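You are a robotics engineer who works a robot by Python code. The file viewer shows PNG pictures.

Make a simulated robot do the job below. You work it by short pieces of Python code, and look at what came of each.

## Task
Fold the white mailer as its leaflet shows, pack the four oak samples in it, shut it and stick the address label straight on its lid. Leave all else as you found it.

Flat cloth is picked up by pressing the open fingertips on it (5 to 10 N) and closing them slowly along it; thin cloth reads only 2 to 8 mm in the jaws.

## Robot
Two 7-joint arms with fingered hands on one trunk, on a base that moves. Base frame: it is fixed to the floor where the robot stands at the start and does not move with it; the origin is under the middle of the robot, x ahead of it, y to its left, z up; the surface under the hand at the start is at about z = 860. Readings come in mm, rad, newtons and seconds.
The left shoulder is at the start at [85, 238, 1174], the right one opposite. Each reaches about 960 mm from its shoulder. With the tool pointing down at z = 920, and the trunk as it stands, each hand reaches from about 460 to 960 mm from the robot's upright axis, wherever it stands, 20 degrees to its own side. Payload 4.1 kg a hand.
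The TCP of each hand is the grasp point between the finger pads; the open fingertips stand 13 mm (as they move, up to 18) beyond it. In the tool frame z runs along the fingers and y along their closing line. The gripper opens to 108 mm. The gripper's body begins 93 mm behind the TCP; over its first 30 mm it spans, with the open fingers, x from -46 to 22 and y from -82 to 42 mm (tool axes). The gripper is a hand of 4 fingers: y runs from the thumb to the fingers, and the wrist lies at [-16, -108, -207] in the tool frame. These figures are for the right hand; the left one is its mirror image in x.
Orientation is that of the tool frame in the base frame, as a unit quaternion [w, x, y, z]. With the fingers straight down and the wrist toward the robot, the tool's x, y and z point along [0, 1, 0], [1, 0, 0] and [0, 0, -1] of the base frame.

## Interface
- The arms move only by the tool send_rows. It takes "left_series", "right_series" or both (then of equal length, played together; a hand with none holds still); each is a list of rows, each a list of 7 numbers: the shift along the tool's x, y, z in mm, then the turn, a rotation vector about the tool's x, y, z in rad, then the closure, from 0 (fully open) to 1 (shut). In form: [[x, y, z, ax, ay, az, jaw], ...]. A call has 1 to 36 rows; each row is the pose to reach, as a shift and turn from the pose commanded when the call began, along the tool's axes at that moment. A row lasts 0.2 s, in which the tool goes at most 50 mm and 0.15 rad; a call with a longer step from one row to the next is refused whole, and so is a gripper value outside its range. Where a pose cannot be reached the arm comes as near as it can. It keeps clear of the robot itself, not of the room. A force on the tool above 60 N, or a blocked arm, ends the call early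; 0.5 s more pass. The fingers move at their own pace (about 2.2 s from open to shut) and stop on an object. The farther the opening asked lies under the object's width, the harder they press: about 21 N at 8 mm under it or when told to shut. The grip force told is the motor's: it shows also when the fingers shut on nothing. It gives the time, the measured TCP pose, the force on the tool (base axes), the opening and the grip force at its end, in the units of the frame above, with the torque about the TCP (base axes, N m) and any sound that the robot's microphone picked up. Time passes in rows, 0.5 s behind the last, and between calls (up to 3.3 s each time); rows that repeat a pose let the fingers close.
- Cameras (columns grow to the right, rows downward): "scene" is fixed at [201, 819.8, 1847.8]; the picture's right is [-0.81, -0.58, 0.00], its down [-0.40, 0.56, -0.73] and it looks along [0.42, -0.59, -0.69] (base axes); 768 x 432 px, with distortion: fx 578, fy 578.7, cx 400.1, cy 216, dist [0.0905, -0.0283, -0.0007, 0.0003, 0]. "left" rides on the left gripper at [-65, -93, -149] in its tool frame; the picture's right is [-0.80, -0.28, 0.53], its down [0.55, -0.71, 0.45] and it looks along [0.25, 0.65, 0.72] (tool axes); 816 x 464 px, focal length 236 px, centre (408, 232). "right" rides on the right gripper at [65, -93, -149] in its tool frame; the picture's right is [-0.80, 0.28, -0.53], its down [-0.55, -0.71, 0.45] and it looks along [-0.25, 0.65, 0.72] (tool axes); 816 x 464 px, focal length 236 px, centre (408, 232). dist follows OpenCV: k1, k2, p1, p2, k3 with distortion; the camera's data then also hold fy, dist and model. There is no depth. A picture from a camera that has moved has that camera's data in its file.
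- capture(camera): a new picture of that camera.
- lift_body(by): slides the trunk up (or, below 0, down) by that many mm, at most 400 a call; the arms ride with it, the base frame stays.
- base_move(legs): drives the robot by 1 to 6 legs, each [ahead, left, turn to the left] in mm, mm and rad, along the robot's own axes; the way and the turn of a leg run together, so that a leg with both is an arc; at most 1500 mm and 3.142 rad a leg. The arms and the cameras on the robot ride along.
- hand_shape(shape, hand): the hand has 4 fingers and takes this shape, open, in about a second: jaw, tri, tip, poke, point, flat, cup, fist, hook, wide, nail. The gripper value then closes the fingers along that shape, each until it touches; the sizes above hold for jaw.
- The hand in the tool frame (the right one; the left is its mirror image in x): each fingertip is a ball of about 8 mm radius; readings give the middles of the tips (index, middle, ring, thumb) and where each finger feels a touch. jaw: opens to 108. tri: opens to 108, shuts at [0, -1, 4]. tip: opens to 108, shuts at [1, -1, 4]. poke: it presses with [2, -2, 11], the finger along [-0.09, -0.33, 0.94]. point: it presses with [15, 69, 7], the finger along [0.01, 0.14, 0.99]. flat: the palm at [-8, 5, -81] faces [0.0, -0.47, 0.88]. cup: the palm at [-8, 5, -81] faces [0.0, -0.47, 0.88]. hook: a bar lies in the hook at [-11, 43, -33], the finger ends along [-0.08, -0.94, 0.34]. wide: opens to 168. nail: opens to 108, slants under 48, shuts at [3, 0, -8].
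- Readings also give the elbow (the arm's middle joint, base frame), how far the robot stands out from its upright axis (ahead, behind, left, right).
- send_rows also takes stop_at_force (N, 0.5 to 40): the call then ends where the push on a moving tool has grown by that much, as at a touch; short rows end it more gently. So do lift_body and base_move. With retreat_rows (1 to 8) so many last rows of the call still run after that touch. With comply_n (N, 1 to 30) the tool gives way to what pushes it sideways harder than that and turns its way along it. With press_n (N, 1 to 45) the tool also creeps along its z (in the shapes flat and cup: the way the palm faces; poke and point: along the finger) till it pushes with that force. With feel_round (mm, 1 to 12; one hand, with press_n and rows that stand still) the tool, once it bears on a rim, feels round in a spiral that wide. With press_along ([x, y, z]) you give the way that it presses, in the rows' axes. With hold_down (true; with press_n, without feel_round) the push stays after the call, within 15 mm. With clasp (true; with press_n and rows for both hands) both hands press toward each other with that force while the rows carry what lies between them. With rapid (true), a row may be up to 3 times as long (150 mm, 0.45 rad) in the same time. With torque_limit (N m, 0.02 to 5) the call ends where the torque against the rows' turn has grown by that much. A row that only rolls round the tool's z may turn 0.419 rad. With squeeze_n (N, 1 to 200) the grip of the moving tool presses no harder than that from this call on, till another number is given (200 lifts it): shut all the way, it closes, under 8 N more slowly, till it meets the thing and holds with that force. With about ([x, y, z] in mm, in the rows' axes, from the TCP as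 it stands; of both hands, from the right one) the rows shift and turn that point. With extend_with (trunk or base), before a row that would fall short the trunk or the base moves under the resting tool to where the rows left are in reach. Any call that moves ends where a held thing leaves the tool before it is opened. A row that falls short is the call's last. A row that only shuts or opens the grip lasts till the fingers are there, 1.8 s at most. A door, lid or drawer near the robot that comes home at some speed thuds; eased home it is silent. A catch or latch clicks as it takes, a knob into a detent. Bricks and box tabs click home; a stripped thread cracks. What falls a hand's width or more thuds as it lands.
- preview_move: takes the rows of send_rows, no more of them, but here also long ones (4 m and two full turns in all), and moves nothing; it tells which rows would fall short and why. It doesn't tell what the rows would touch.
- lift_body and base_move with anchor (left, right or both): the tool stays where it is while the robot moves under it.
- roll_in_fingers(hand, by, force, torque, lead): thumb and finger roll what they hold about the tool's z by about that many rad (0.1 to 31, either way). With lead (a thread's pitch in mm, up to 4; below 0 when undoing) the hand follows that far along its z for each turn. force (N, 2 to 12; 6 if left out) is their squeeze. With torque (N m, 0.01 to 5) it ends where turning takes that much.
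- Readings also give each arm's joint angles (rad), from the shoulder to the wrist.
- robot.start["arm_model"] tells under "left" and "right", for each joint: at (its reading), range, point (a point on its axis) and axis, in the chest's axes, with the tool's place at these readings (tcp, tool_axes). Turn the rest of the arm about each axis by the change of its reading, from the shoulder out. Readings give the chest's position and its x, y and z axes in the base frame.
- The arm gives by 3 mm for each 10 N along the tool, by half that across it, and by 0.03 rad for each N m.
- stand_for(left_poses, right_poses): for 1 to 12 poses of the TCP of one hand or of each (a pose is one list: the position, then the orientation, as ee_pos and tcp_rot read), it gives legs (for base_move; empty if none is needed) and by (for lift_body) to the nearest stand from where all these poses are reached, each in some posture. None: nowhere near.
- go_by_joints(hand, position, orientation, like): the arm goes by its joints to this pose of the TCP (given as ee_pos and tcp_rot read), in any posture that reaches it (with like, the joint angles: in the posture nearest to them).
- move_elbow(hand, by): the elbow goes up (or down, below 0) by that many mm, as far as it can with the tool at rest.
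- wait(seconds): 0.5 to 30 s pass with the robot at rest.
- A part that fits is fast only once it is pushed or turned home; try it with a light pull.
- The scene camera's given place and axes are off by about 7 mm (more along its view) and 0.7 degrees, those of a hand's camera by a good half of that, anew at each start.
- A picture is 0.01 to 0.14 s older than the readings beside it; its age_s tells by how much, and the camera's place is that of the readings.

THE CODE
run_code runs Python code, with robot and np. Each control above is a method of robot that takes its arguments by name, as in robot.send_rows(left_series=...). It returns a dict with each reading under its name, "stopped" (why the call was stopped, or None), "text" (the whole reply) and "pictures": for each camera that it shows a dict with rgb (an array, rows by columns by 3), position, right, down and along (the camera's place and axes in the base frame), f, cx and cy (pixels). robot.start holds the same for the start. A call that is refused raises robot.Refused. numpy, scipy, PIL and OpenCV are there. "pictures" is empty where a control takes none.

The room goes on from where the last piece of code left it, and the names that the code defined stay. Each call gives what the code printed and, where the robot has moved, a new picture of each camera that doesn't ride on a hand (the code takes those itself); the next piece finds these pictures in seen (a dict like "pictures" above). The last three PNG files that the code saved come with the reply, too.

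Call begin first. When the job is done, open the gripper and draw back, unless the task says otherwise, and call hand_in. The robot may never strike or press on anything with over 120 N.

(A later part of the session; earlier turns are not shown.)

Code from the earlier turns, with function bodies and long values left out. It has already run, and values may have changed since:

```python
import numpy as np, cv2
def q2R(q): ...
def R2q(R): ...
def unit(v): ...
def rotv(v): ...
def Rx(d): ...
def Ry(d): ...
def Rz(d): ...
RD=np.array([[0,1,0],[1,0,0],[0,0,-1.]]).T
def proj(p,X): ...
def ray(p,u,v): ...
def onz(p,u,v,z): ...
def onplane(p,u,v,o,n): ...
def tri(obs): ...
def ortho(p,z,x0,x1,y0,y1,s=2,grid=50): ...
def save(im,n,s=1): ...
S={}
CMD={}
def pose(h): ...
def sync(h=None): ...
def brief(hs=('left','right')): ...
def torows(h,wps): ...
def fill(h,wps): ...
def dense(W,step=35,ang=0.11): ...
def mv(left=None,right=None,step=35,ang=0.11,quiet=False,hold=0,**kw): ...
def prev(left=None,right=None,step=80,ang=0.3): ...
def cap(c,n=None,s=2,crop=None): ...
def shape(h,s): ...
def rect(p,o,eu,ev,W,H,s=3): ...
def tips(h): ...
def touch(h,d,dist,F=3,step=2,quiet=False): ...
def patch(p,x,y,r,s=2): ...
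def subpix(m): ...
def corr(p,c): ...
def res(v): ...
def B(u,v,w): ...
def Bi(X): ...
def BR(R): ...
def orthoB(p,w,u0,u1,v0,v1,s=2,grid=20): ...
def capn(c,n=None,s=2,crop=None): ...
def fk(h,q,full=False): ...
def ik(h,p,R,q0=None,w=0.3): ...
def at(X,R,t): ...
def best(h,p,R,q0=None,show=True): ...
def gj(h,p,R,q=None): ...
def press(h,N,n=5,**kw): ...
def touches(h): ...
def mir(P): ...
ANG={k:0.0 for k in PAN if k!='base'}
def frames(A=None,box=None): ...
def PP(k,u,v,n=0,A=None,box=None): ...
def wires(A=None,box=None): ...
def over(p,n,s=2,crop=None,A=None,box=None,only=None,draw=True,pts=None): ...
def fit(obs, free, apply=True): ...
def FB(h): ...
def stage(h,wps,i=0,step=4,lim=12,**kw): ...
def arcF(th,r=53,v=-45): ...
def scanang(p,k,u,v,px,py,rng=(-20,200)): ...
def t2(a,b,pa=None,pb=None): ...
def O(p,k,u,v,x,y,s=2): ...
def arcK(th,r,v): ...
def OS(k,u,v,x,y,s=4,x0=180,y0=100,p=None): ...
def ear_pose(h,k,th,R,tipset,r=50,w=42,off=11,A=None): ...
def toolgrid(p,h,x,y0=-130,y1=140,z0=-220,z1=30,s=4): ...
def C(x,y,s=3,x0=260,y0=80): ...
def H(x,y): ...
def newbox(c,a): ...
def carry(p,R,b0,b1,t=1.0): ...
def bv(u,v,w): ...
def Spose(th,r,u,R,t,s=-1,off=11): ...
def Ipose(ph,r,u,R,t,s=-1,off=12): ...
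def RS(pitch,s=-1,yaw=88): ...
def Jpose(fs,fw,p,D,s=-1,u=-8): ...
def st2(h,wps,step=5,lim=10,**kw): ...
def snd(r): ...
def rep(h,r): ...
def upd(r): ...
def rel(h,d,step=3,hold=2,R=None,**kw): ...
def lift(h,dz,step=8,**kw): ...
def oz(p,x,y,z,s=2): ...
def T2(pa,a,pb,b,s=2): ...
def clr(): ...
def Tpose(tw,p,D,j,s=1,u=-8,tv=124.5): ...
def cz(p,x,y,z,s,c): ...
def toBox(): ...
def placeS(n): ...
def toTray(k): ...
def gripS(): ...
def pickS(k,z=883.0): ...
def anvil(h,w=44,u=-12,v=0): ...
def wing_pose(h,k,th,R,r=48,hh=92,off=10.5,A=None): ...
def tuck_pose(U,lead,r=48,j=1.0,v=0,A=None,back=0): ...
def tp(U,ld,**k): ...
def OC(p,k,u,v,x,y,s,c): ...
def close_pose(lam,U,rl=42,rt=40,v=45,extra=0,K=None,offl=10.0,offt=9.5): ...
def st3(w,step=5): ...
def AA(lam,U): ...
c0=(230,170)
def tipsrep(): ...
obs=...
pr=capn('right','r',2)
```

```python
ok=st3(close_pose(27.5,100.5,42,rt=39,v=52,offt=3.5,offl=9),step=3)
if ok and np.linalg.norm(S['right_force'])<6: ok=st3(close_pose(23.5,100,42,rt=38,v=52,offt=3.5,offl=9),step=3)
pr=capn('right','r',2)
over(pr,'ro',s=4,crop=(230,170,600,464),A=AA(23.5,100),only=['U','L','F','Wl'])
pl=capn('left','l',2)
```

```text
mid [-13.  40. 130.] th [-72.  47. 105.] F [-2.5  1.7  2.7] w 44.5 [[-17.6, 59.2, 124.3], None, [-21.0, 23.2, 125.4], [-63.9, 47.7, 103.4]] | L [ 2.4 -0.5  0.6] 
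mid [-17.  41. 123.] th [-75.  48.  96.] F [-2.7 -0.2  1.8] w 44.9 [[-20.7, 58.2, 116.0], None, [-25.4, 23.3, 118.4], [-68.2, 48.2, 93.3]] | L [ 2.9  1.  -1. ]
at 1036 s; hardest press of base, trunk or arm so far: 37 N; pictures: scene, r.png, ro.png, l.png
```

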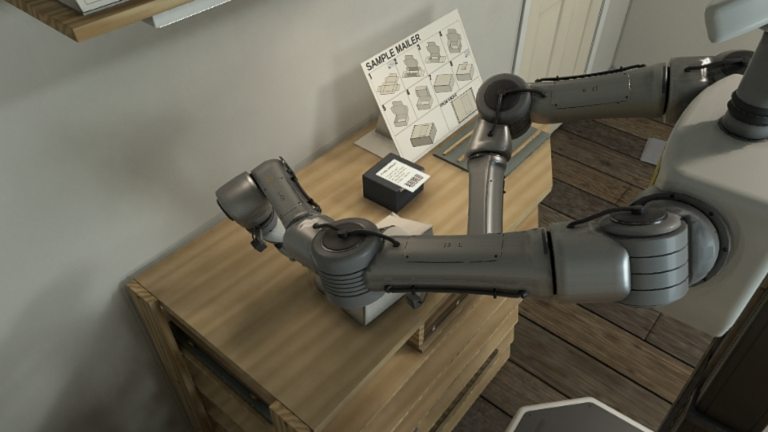

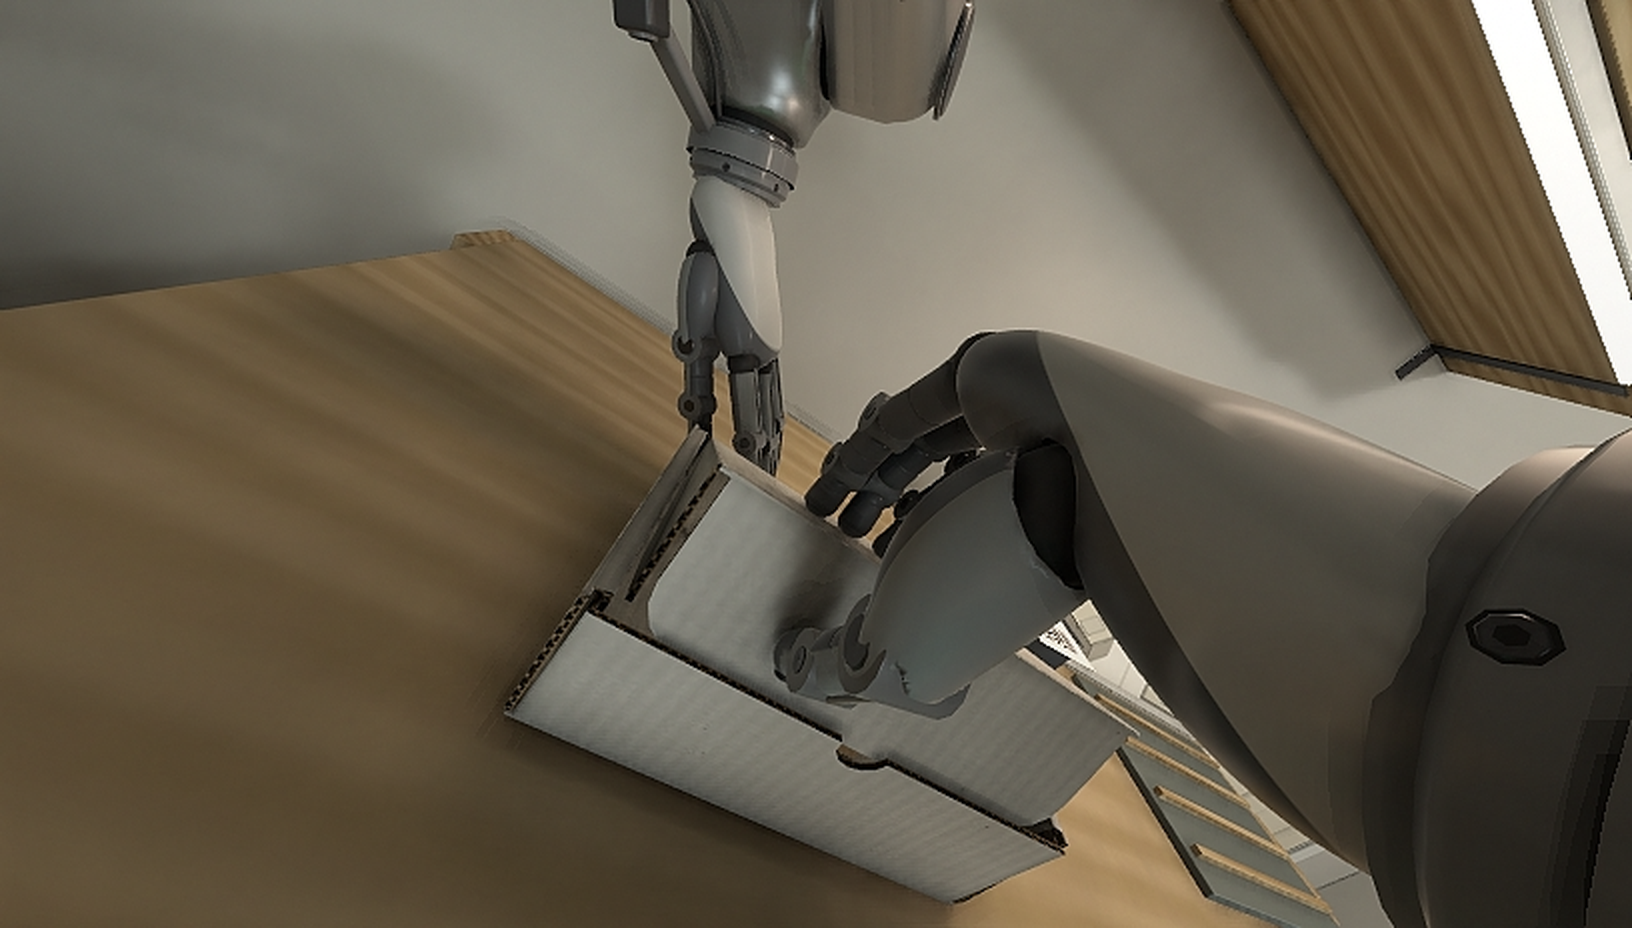

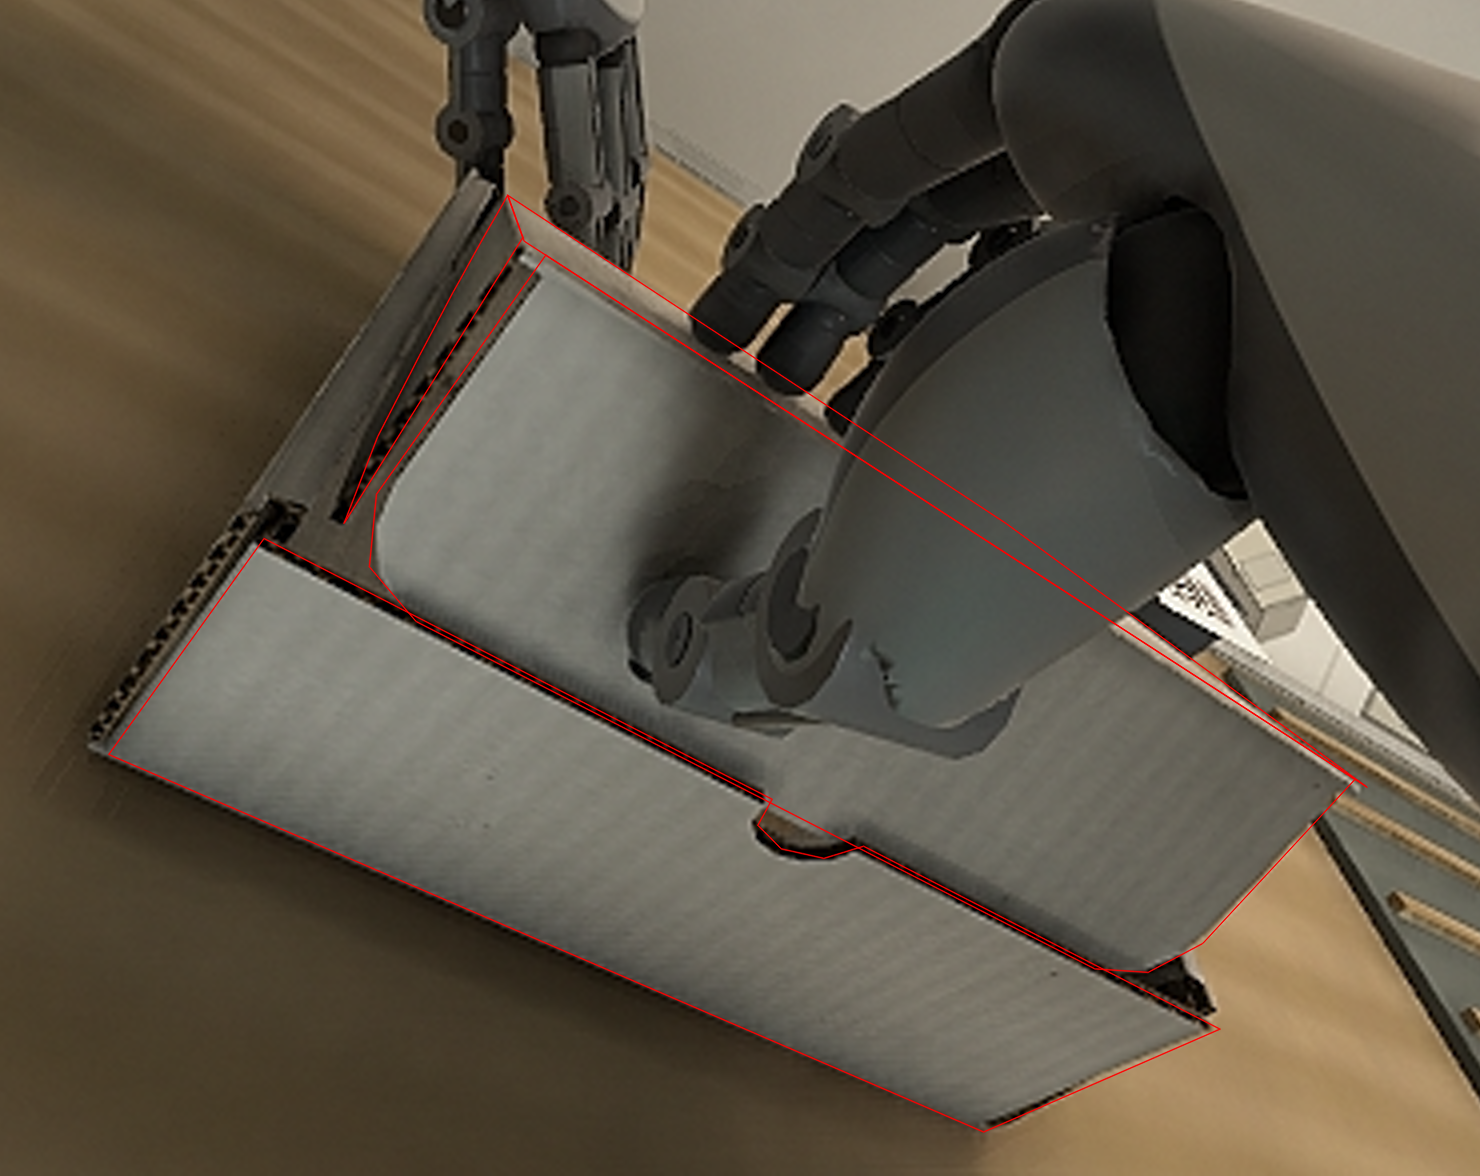

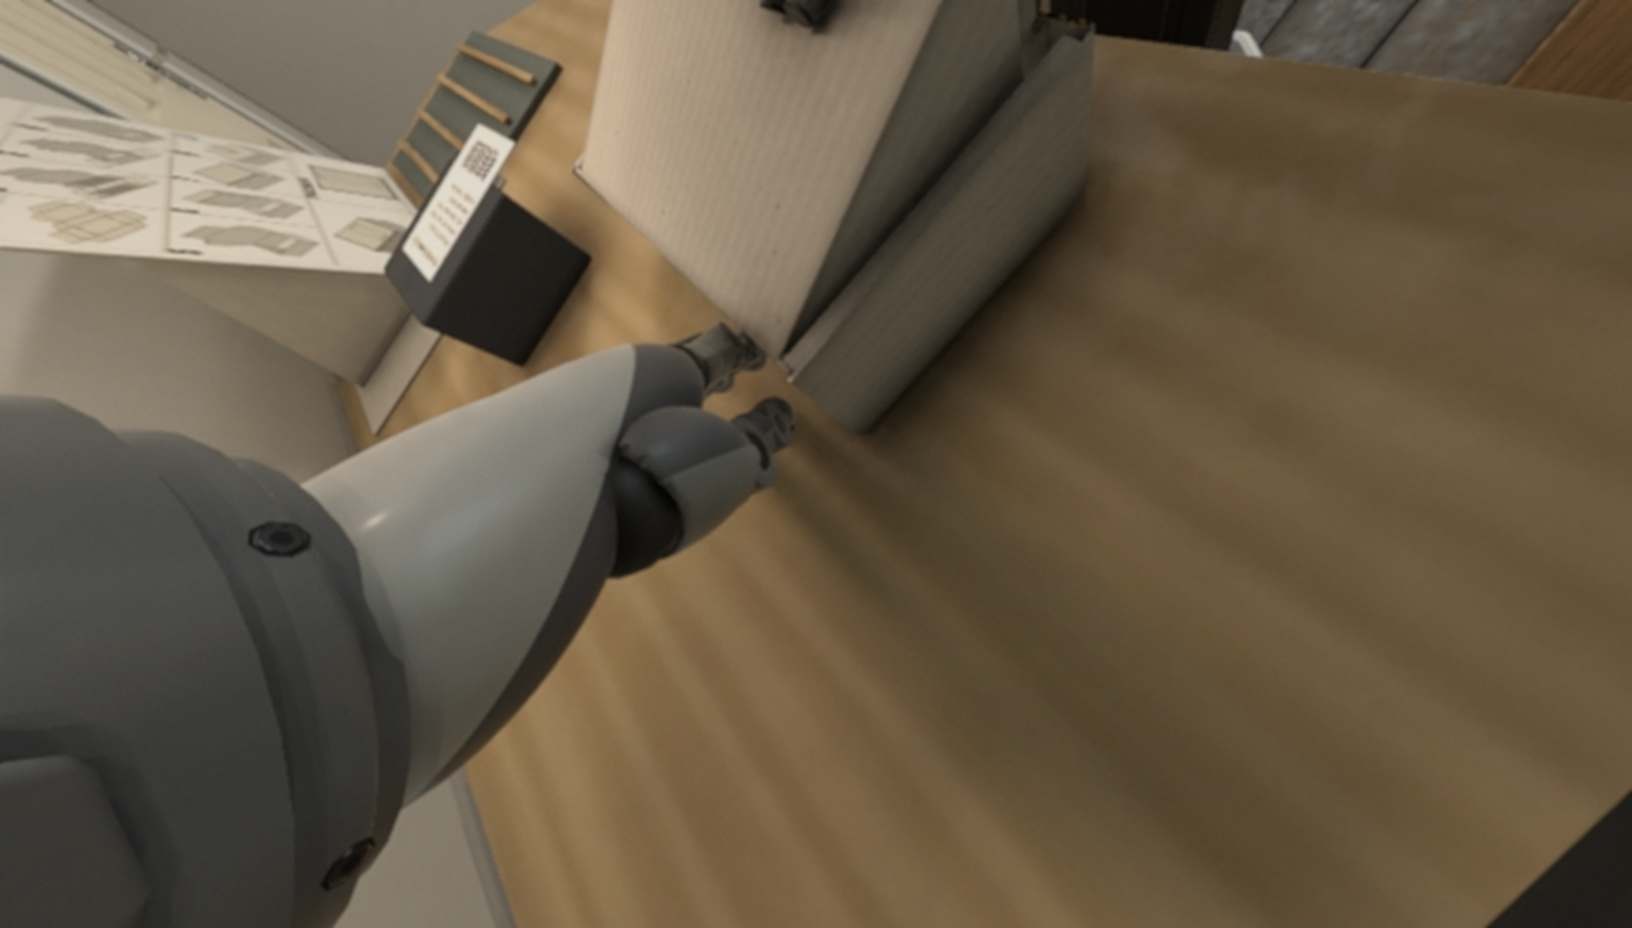

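```python
ok=st3(close_pose(20,98,42,rt=37,v=52,offt=4,offl=9),step=3)
def lid_pose(lam,rl,pitch,j,v=52,offl=9):
    A={'K':90,'L':90-lam}; T=frames({**ANG,**A})
    F=T['L'][0]@np.array([289-rl,v,-offl])+T['L'][1]
    R=BR(Ry(-pitch)@RD)
    return (F-R@np.array([0,61.5-53.5*j,4.0]),R,j)
w=close_pose(20,98,42,rt=37,v=52,offt=4,offl=9)
print(w[2], np.round(Bi(w[0])), np.round(BR(np.eye(3)).T@w[1],2))
pr=capn('right','r',2)
```

```text
mid [-19.  41. 116.] th [-75.  48.  88.] F [-1.3 -0.8  2.1] w 44.6 [[-21.2, 59.6, 109.9], [-18.3, 43.9, 108.5], [-27.3, 23.1, 111.2], [-68.1, 48.1, 87.1]] | L [ 3.  -0.2 -0.5] 
0.5768543948119746 [-48.  52. 106.] [[ 0.    0.88  0.48]
 [ 1.    0.    0.  ]
 [ 0.    0.48 -0.88]]
at 1038 s; hardest press of base, trunk or arm so far: 37 N; pictures: scene, r.png
```

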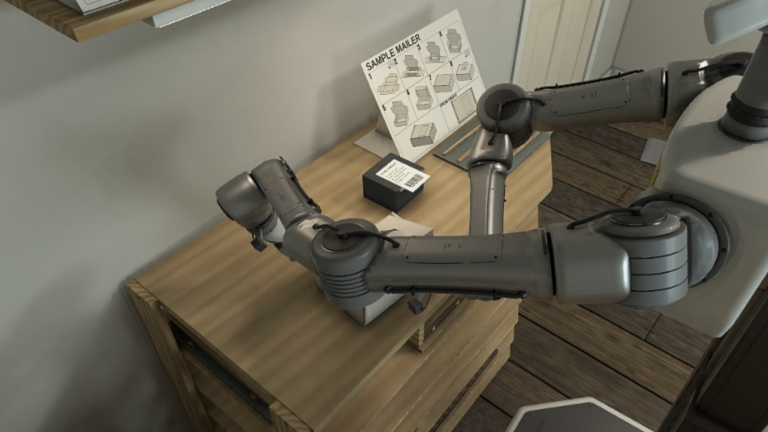

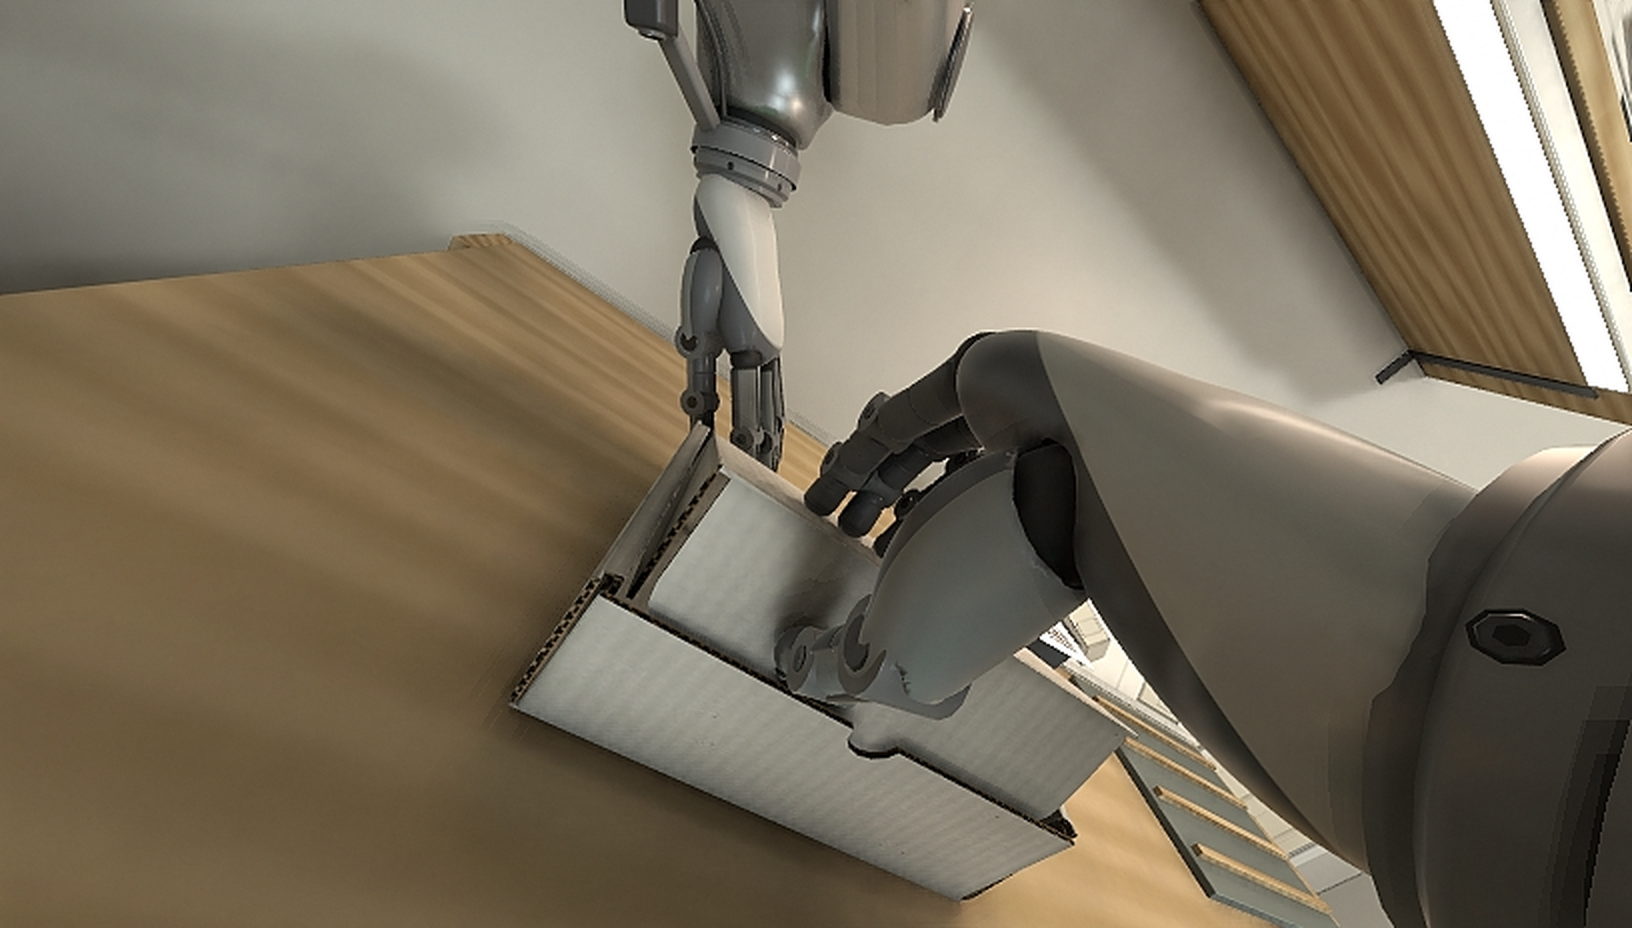

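```python
for lam,pitch,j in [(19.5,25,0.50),(19,21,0.42),(18,17,0.32)]:
    ok=st3(lid_pose(lam,42,pitch,j),step=2.5)
    if not ok: break
pr=capn('right','r',2)
```

```text
mid [-19.  42. 116.] th [-84.  48.  88.] F [ 0.9  0.4 -0.2] w 54.7 None | L [-0.7 -0.3 -0.9] 
mid [-20.  44. 116.] th [-95.  49.  89.] F [ 0.5 -0.5  0.7] w 62.3 [None, [-20.8, 41.9, 108.6], None, None] | L [-0.5  0.5  0.7] 
mid [-18.  43. 114.] th [-106.   47.   88.] F [ 0.1 -0.1  2.6] w 74.6 [None, [-17.0, 42.0, 105.7], None, None] | L [-0.   0.1  0.5]
at 1042 s; hardest press of base, trunk or arm so far: 37 N; pictures: scene, r.png
```

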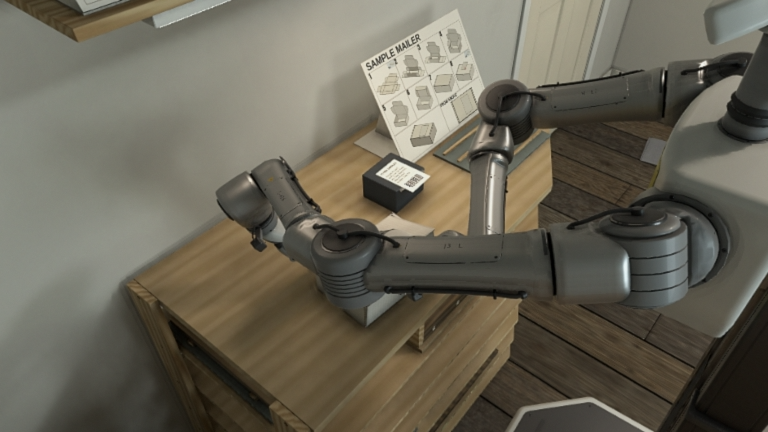

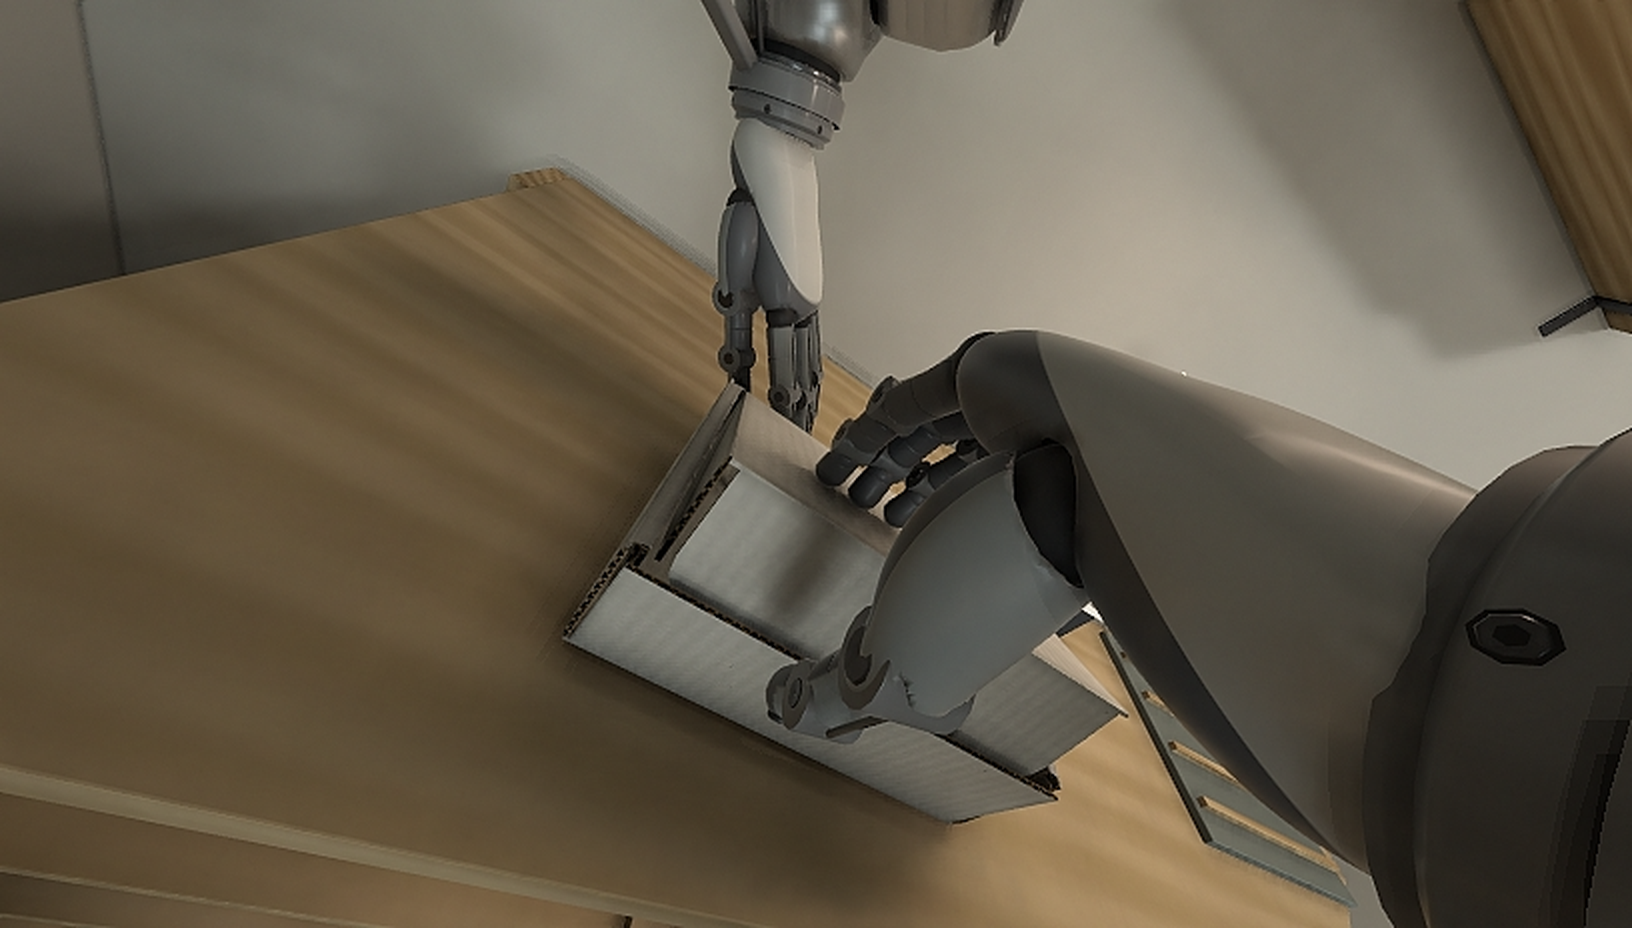

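```python
for lam,pitch,j in [(13,14,0.32),(8,12,0.32),(4,10,0.32),(1,10,0.32)]:
    ok=st3(lid_pose(lam,42,pitch,j),step=3)
    if not ok: break
pr=capn('right','r',2); pl=capn('left','l',2)
```

```text
mid [-22.  43. 106.] th [-110.   46.   86.] F [0.7 0.3 2.9] w 74.6 [None, [-20.3, 41.9, 96.7], None, None] | L [-0.1 -0.1  0. ] 
mid [-29.  43.  97.] th [-115.   46.   80.] F [-0.1 -1.4  2.4] w 73.6 [None, [-26.9, 40.0, 88.9], None, None] | L [-1.3 -0.3 -0.5] 
mid [-29.  44.  90.] th [-116.   48.   75.] F [ 0.9 -0.3  2.3] w 74.2 [None, [-26.0, 40.3, 81.2], None, None] | L [-0.8  0.3 -0.7] 
mid [-27.  44.  86.] th [-116.   48.   70.] F [-0.7 -0.7  1.4] w 74.5 [None, [-25.0, 42.3, 76.3], None, None] | L [-0.4 -0.4  0.7]
at 1046 s; hardest press of base, trunk or arm so far: 37 N; pictures: scene, r.png, l.png
```

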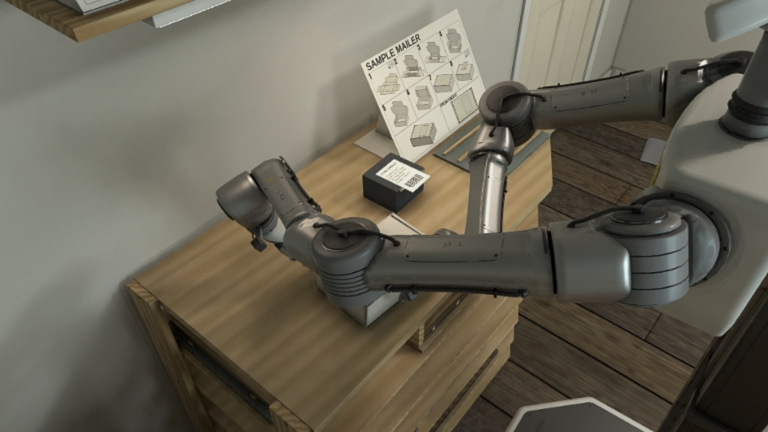

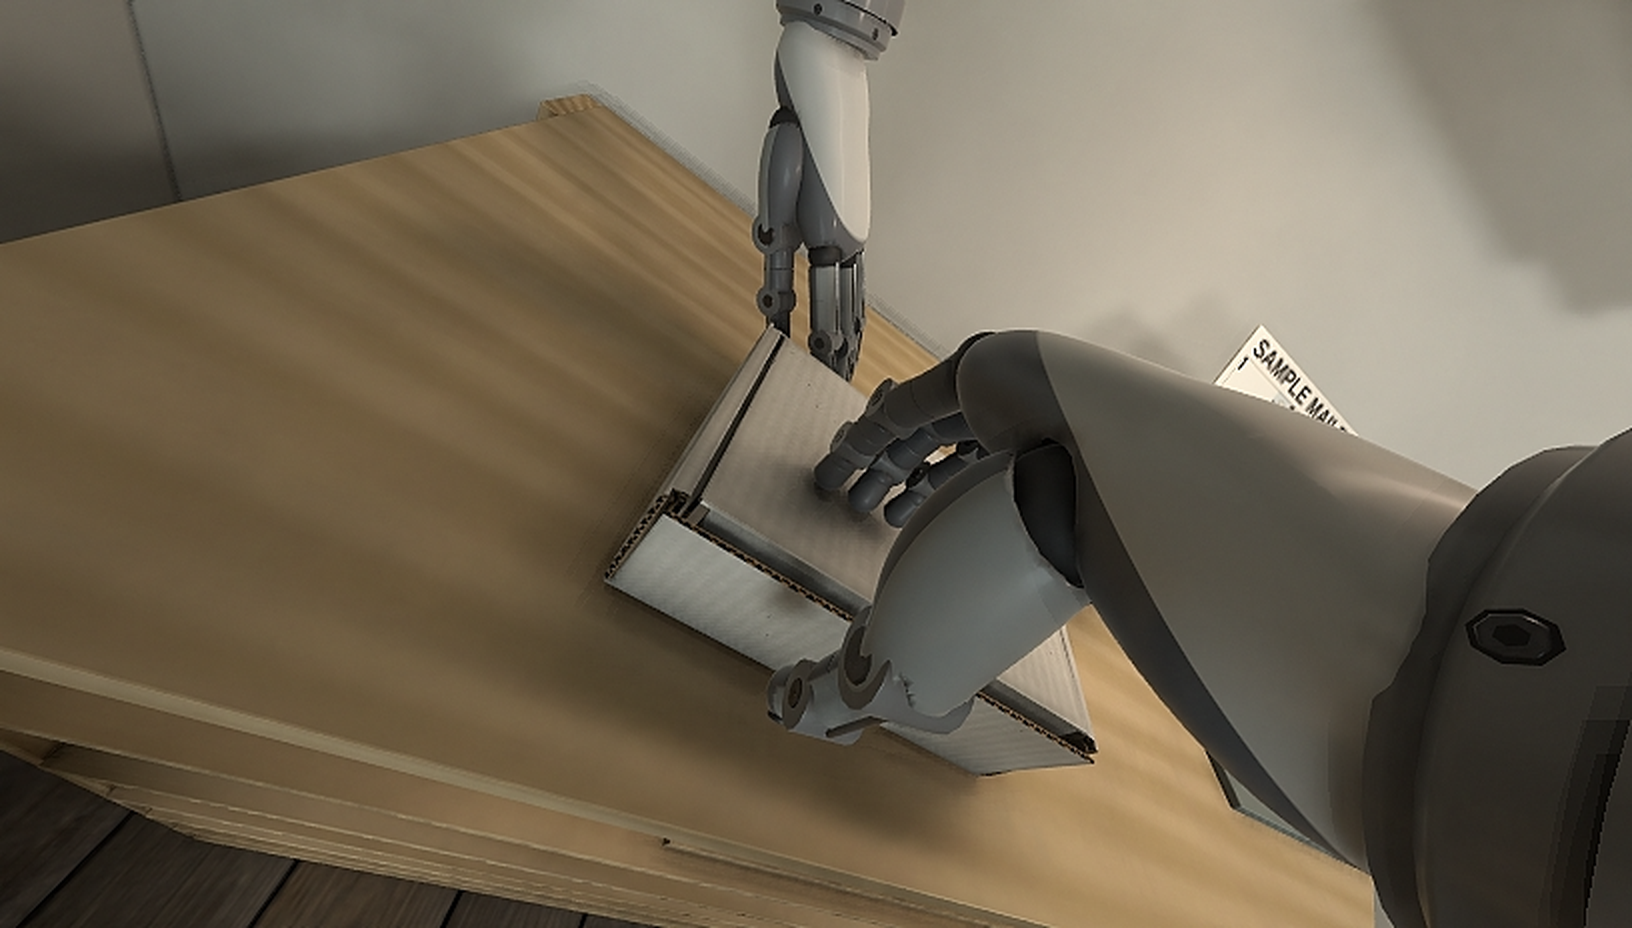

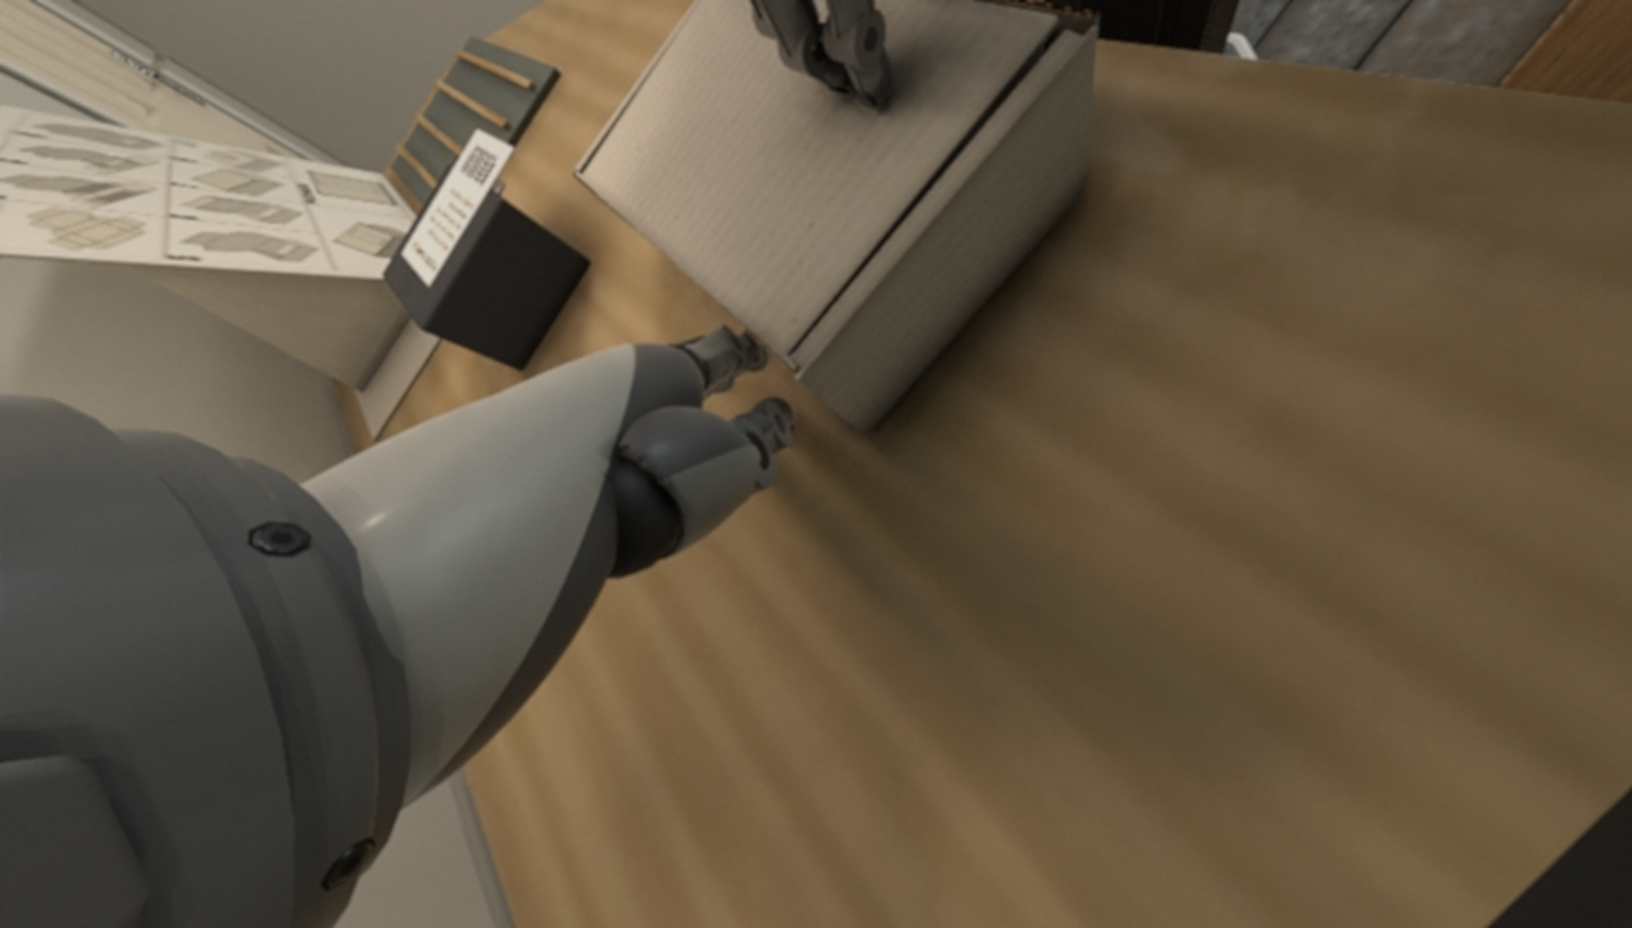

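```python
ok=st3(lid_pose(-1,42,10,0.32),step=2)
r=press('right',6,8)
print(np.round(Bi(tips('right')),1),FB('right'),touches('right'))
pr=capn('right','r',2)
robot.wait(seconds=2)
sync('right') if sync.__code__.co_argcount>=1 else sync()
print(np.round(Bi(CMD['right'][0]),1))
```

```text
mid [-29.  43.  82.] th [-118.   47.   67.] F [-0.2 -1.3  1.1] w 74.3 [None, [-27.3, 39.5, 74.1], None, None] | L [ 0.7  0.5 -0.9] 
right p [654.2 212.7 935.1] F [-0.7, 1.3, 5.0] M [-0.1, -0.16, 0.05] w 74.0 g 0.0 cmd-err [0. 0. 0.] 0.0
  | right_touch: [-, [-12.5, 44.5, 13.1], -, -] / right joints allow a turn about the tool's z of: [1.047, -3.316] / hardest press of base, trunk or arm so far: 37 N / stops so far: 1
[[ -28.2   62.7   78.6]
 [ -28.4   43.9   79.2]
 [ -27.5   25.1   83.3]
 [-115.5   48.5   63.9]] [-0.9  1.2  5. ] [None, [-25.5, 41.5, 70.3], None, None]
[-71.7  53.8  75.1]
at 1051 s; hardest press of base, trunk or arm so far: 37 N; pictures: scene, r.png
```

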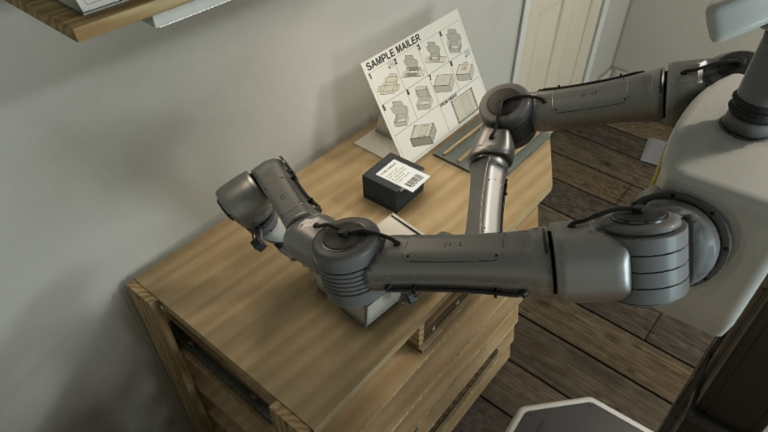

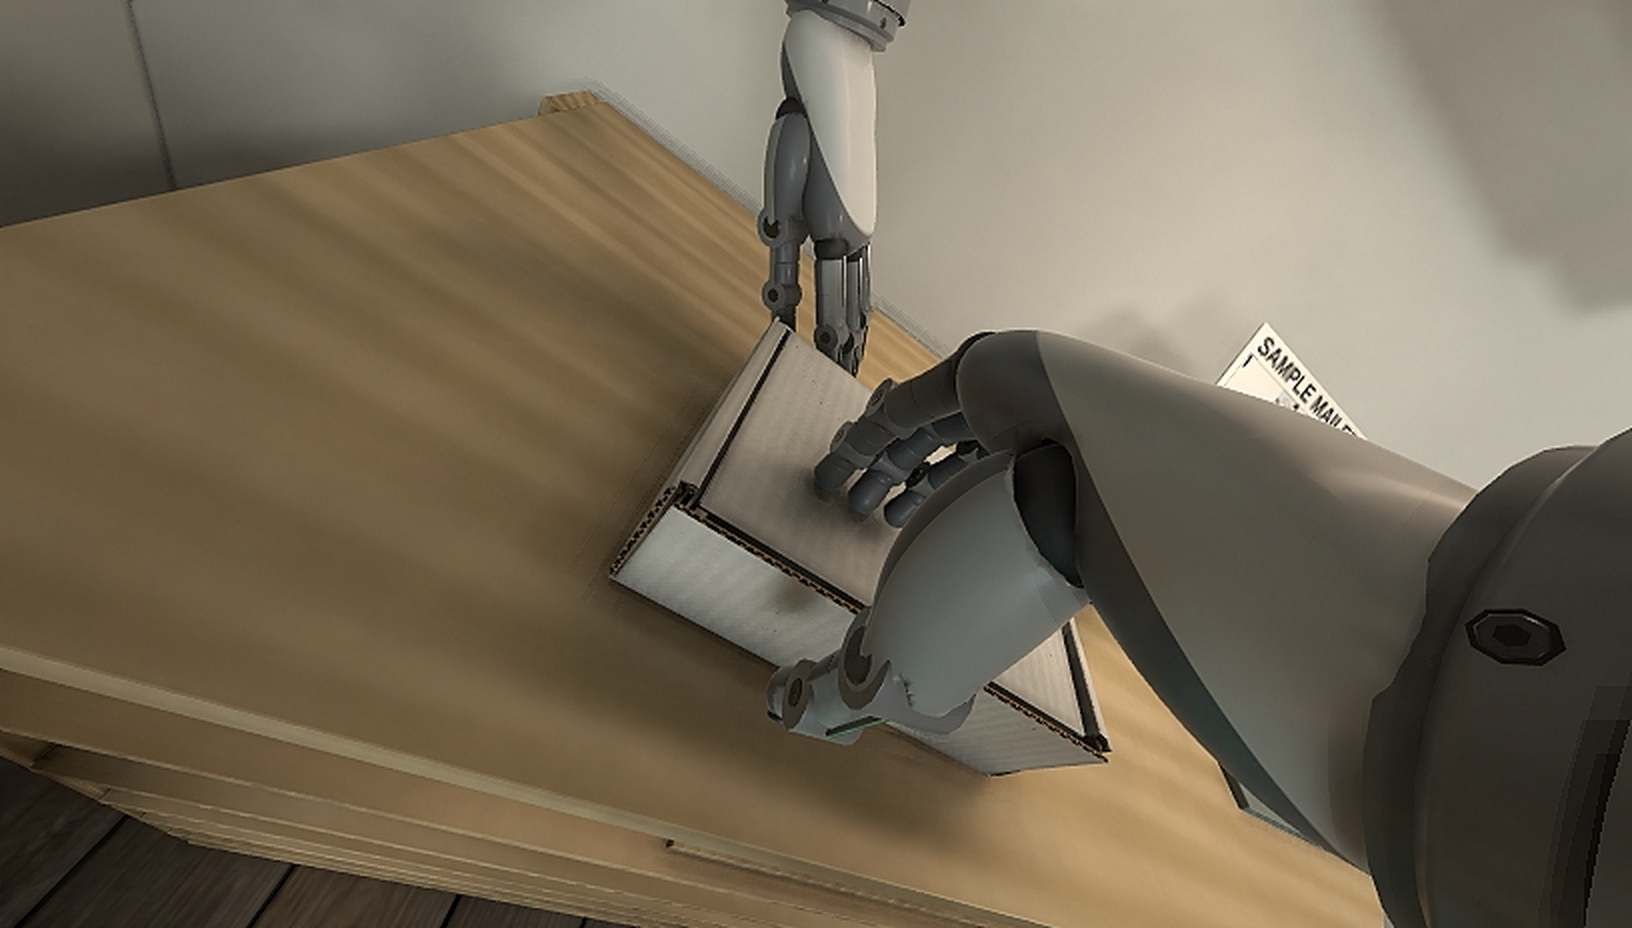

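```python
r=rel('right',(0,0,10),step=2)
print(np.round(Bi(tips('right')),1),FB('right'),touches('right'))
r=rel('right',(0,0,25),step=5)
print(np.round(Bi(tips('right')),1),FB('right'),touches('right'))
upd(robot.wait(seconds=3))
pr=capn('right','r',2); pl=capn('left','l',2)
```

```text
[[ -28.1   61.    86. ]
 [ -28.3   42.2   86.5]
 [ -27.3   23.4   90.5]
 [-115.4   46.6   71.8]] [-0.6 -0.   1.4] None
[[ -28.1   62.2  111.1]
 [ -28.3   43.4  111.6]
 [ -27.3   24.6  115.6]
 [-115.4   47.9   96.9]] [0.5 1.1 0.5] None
at 1057 s; hardest press of base, trunk or arm so far: 37 N; pictures: scene, r.png, l.png
```

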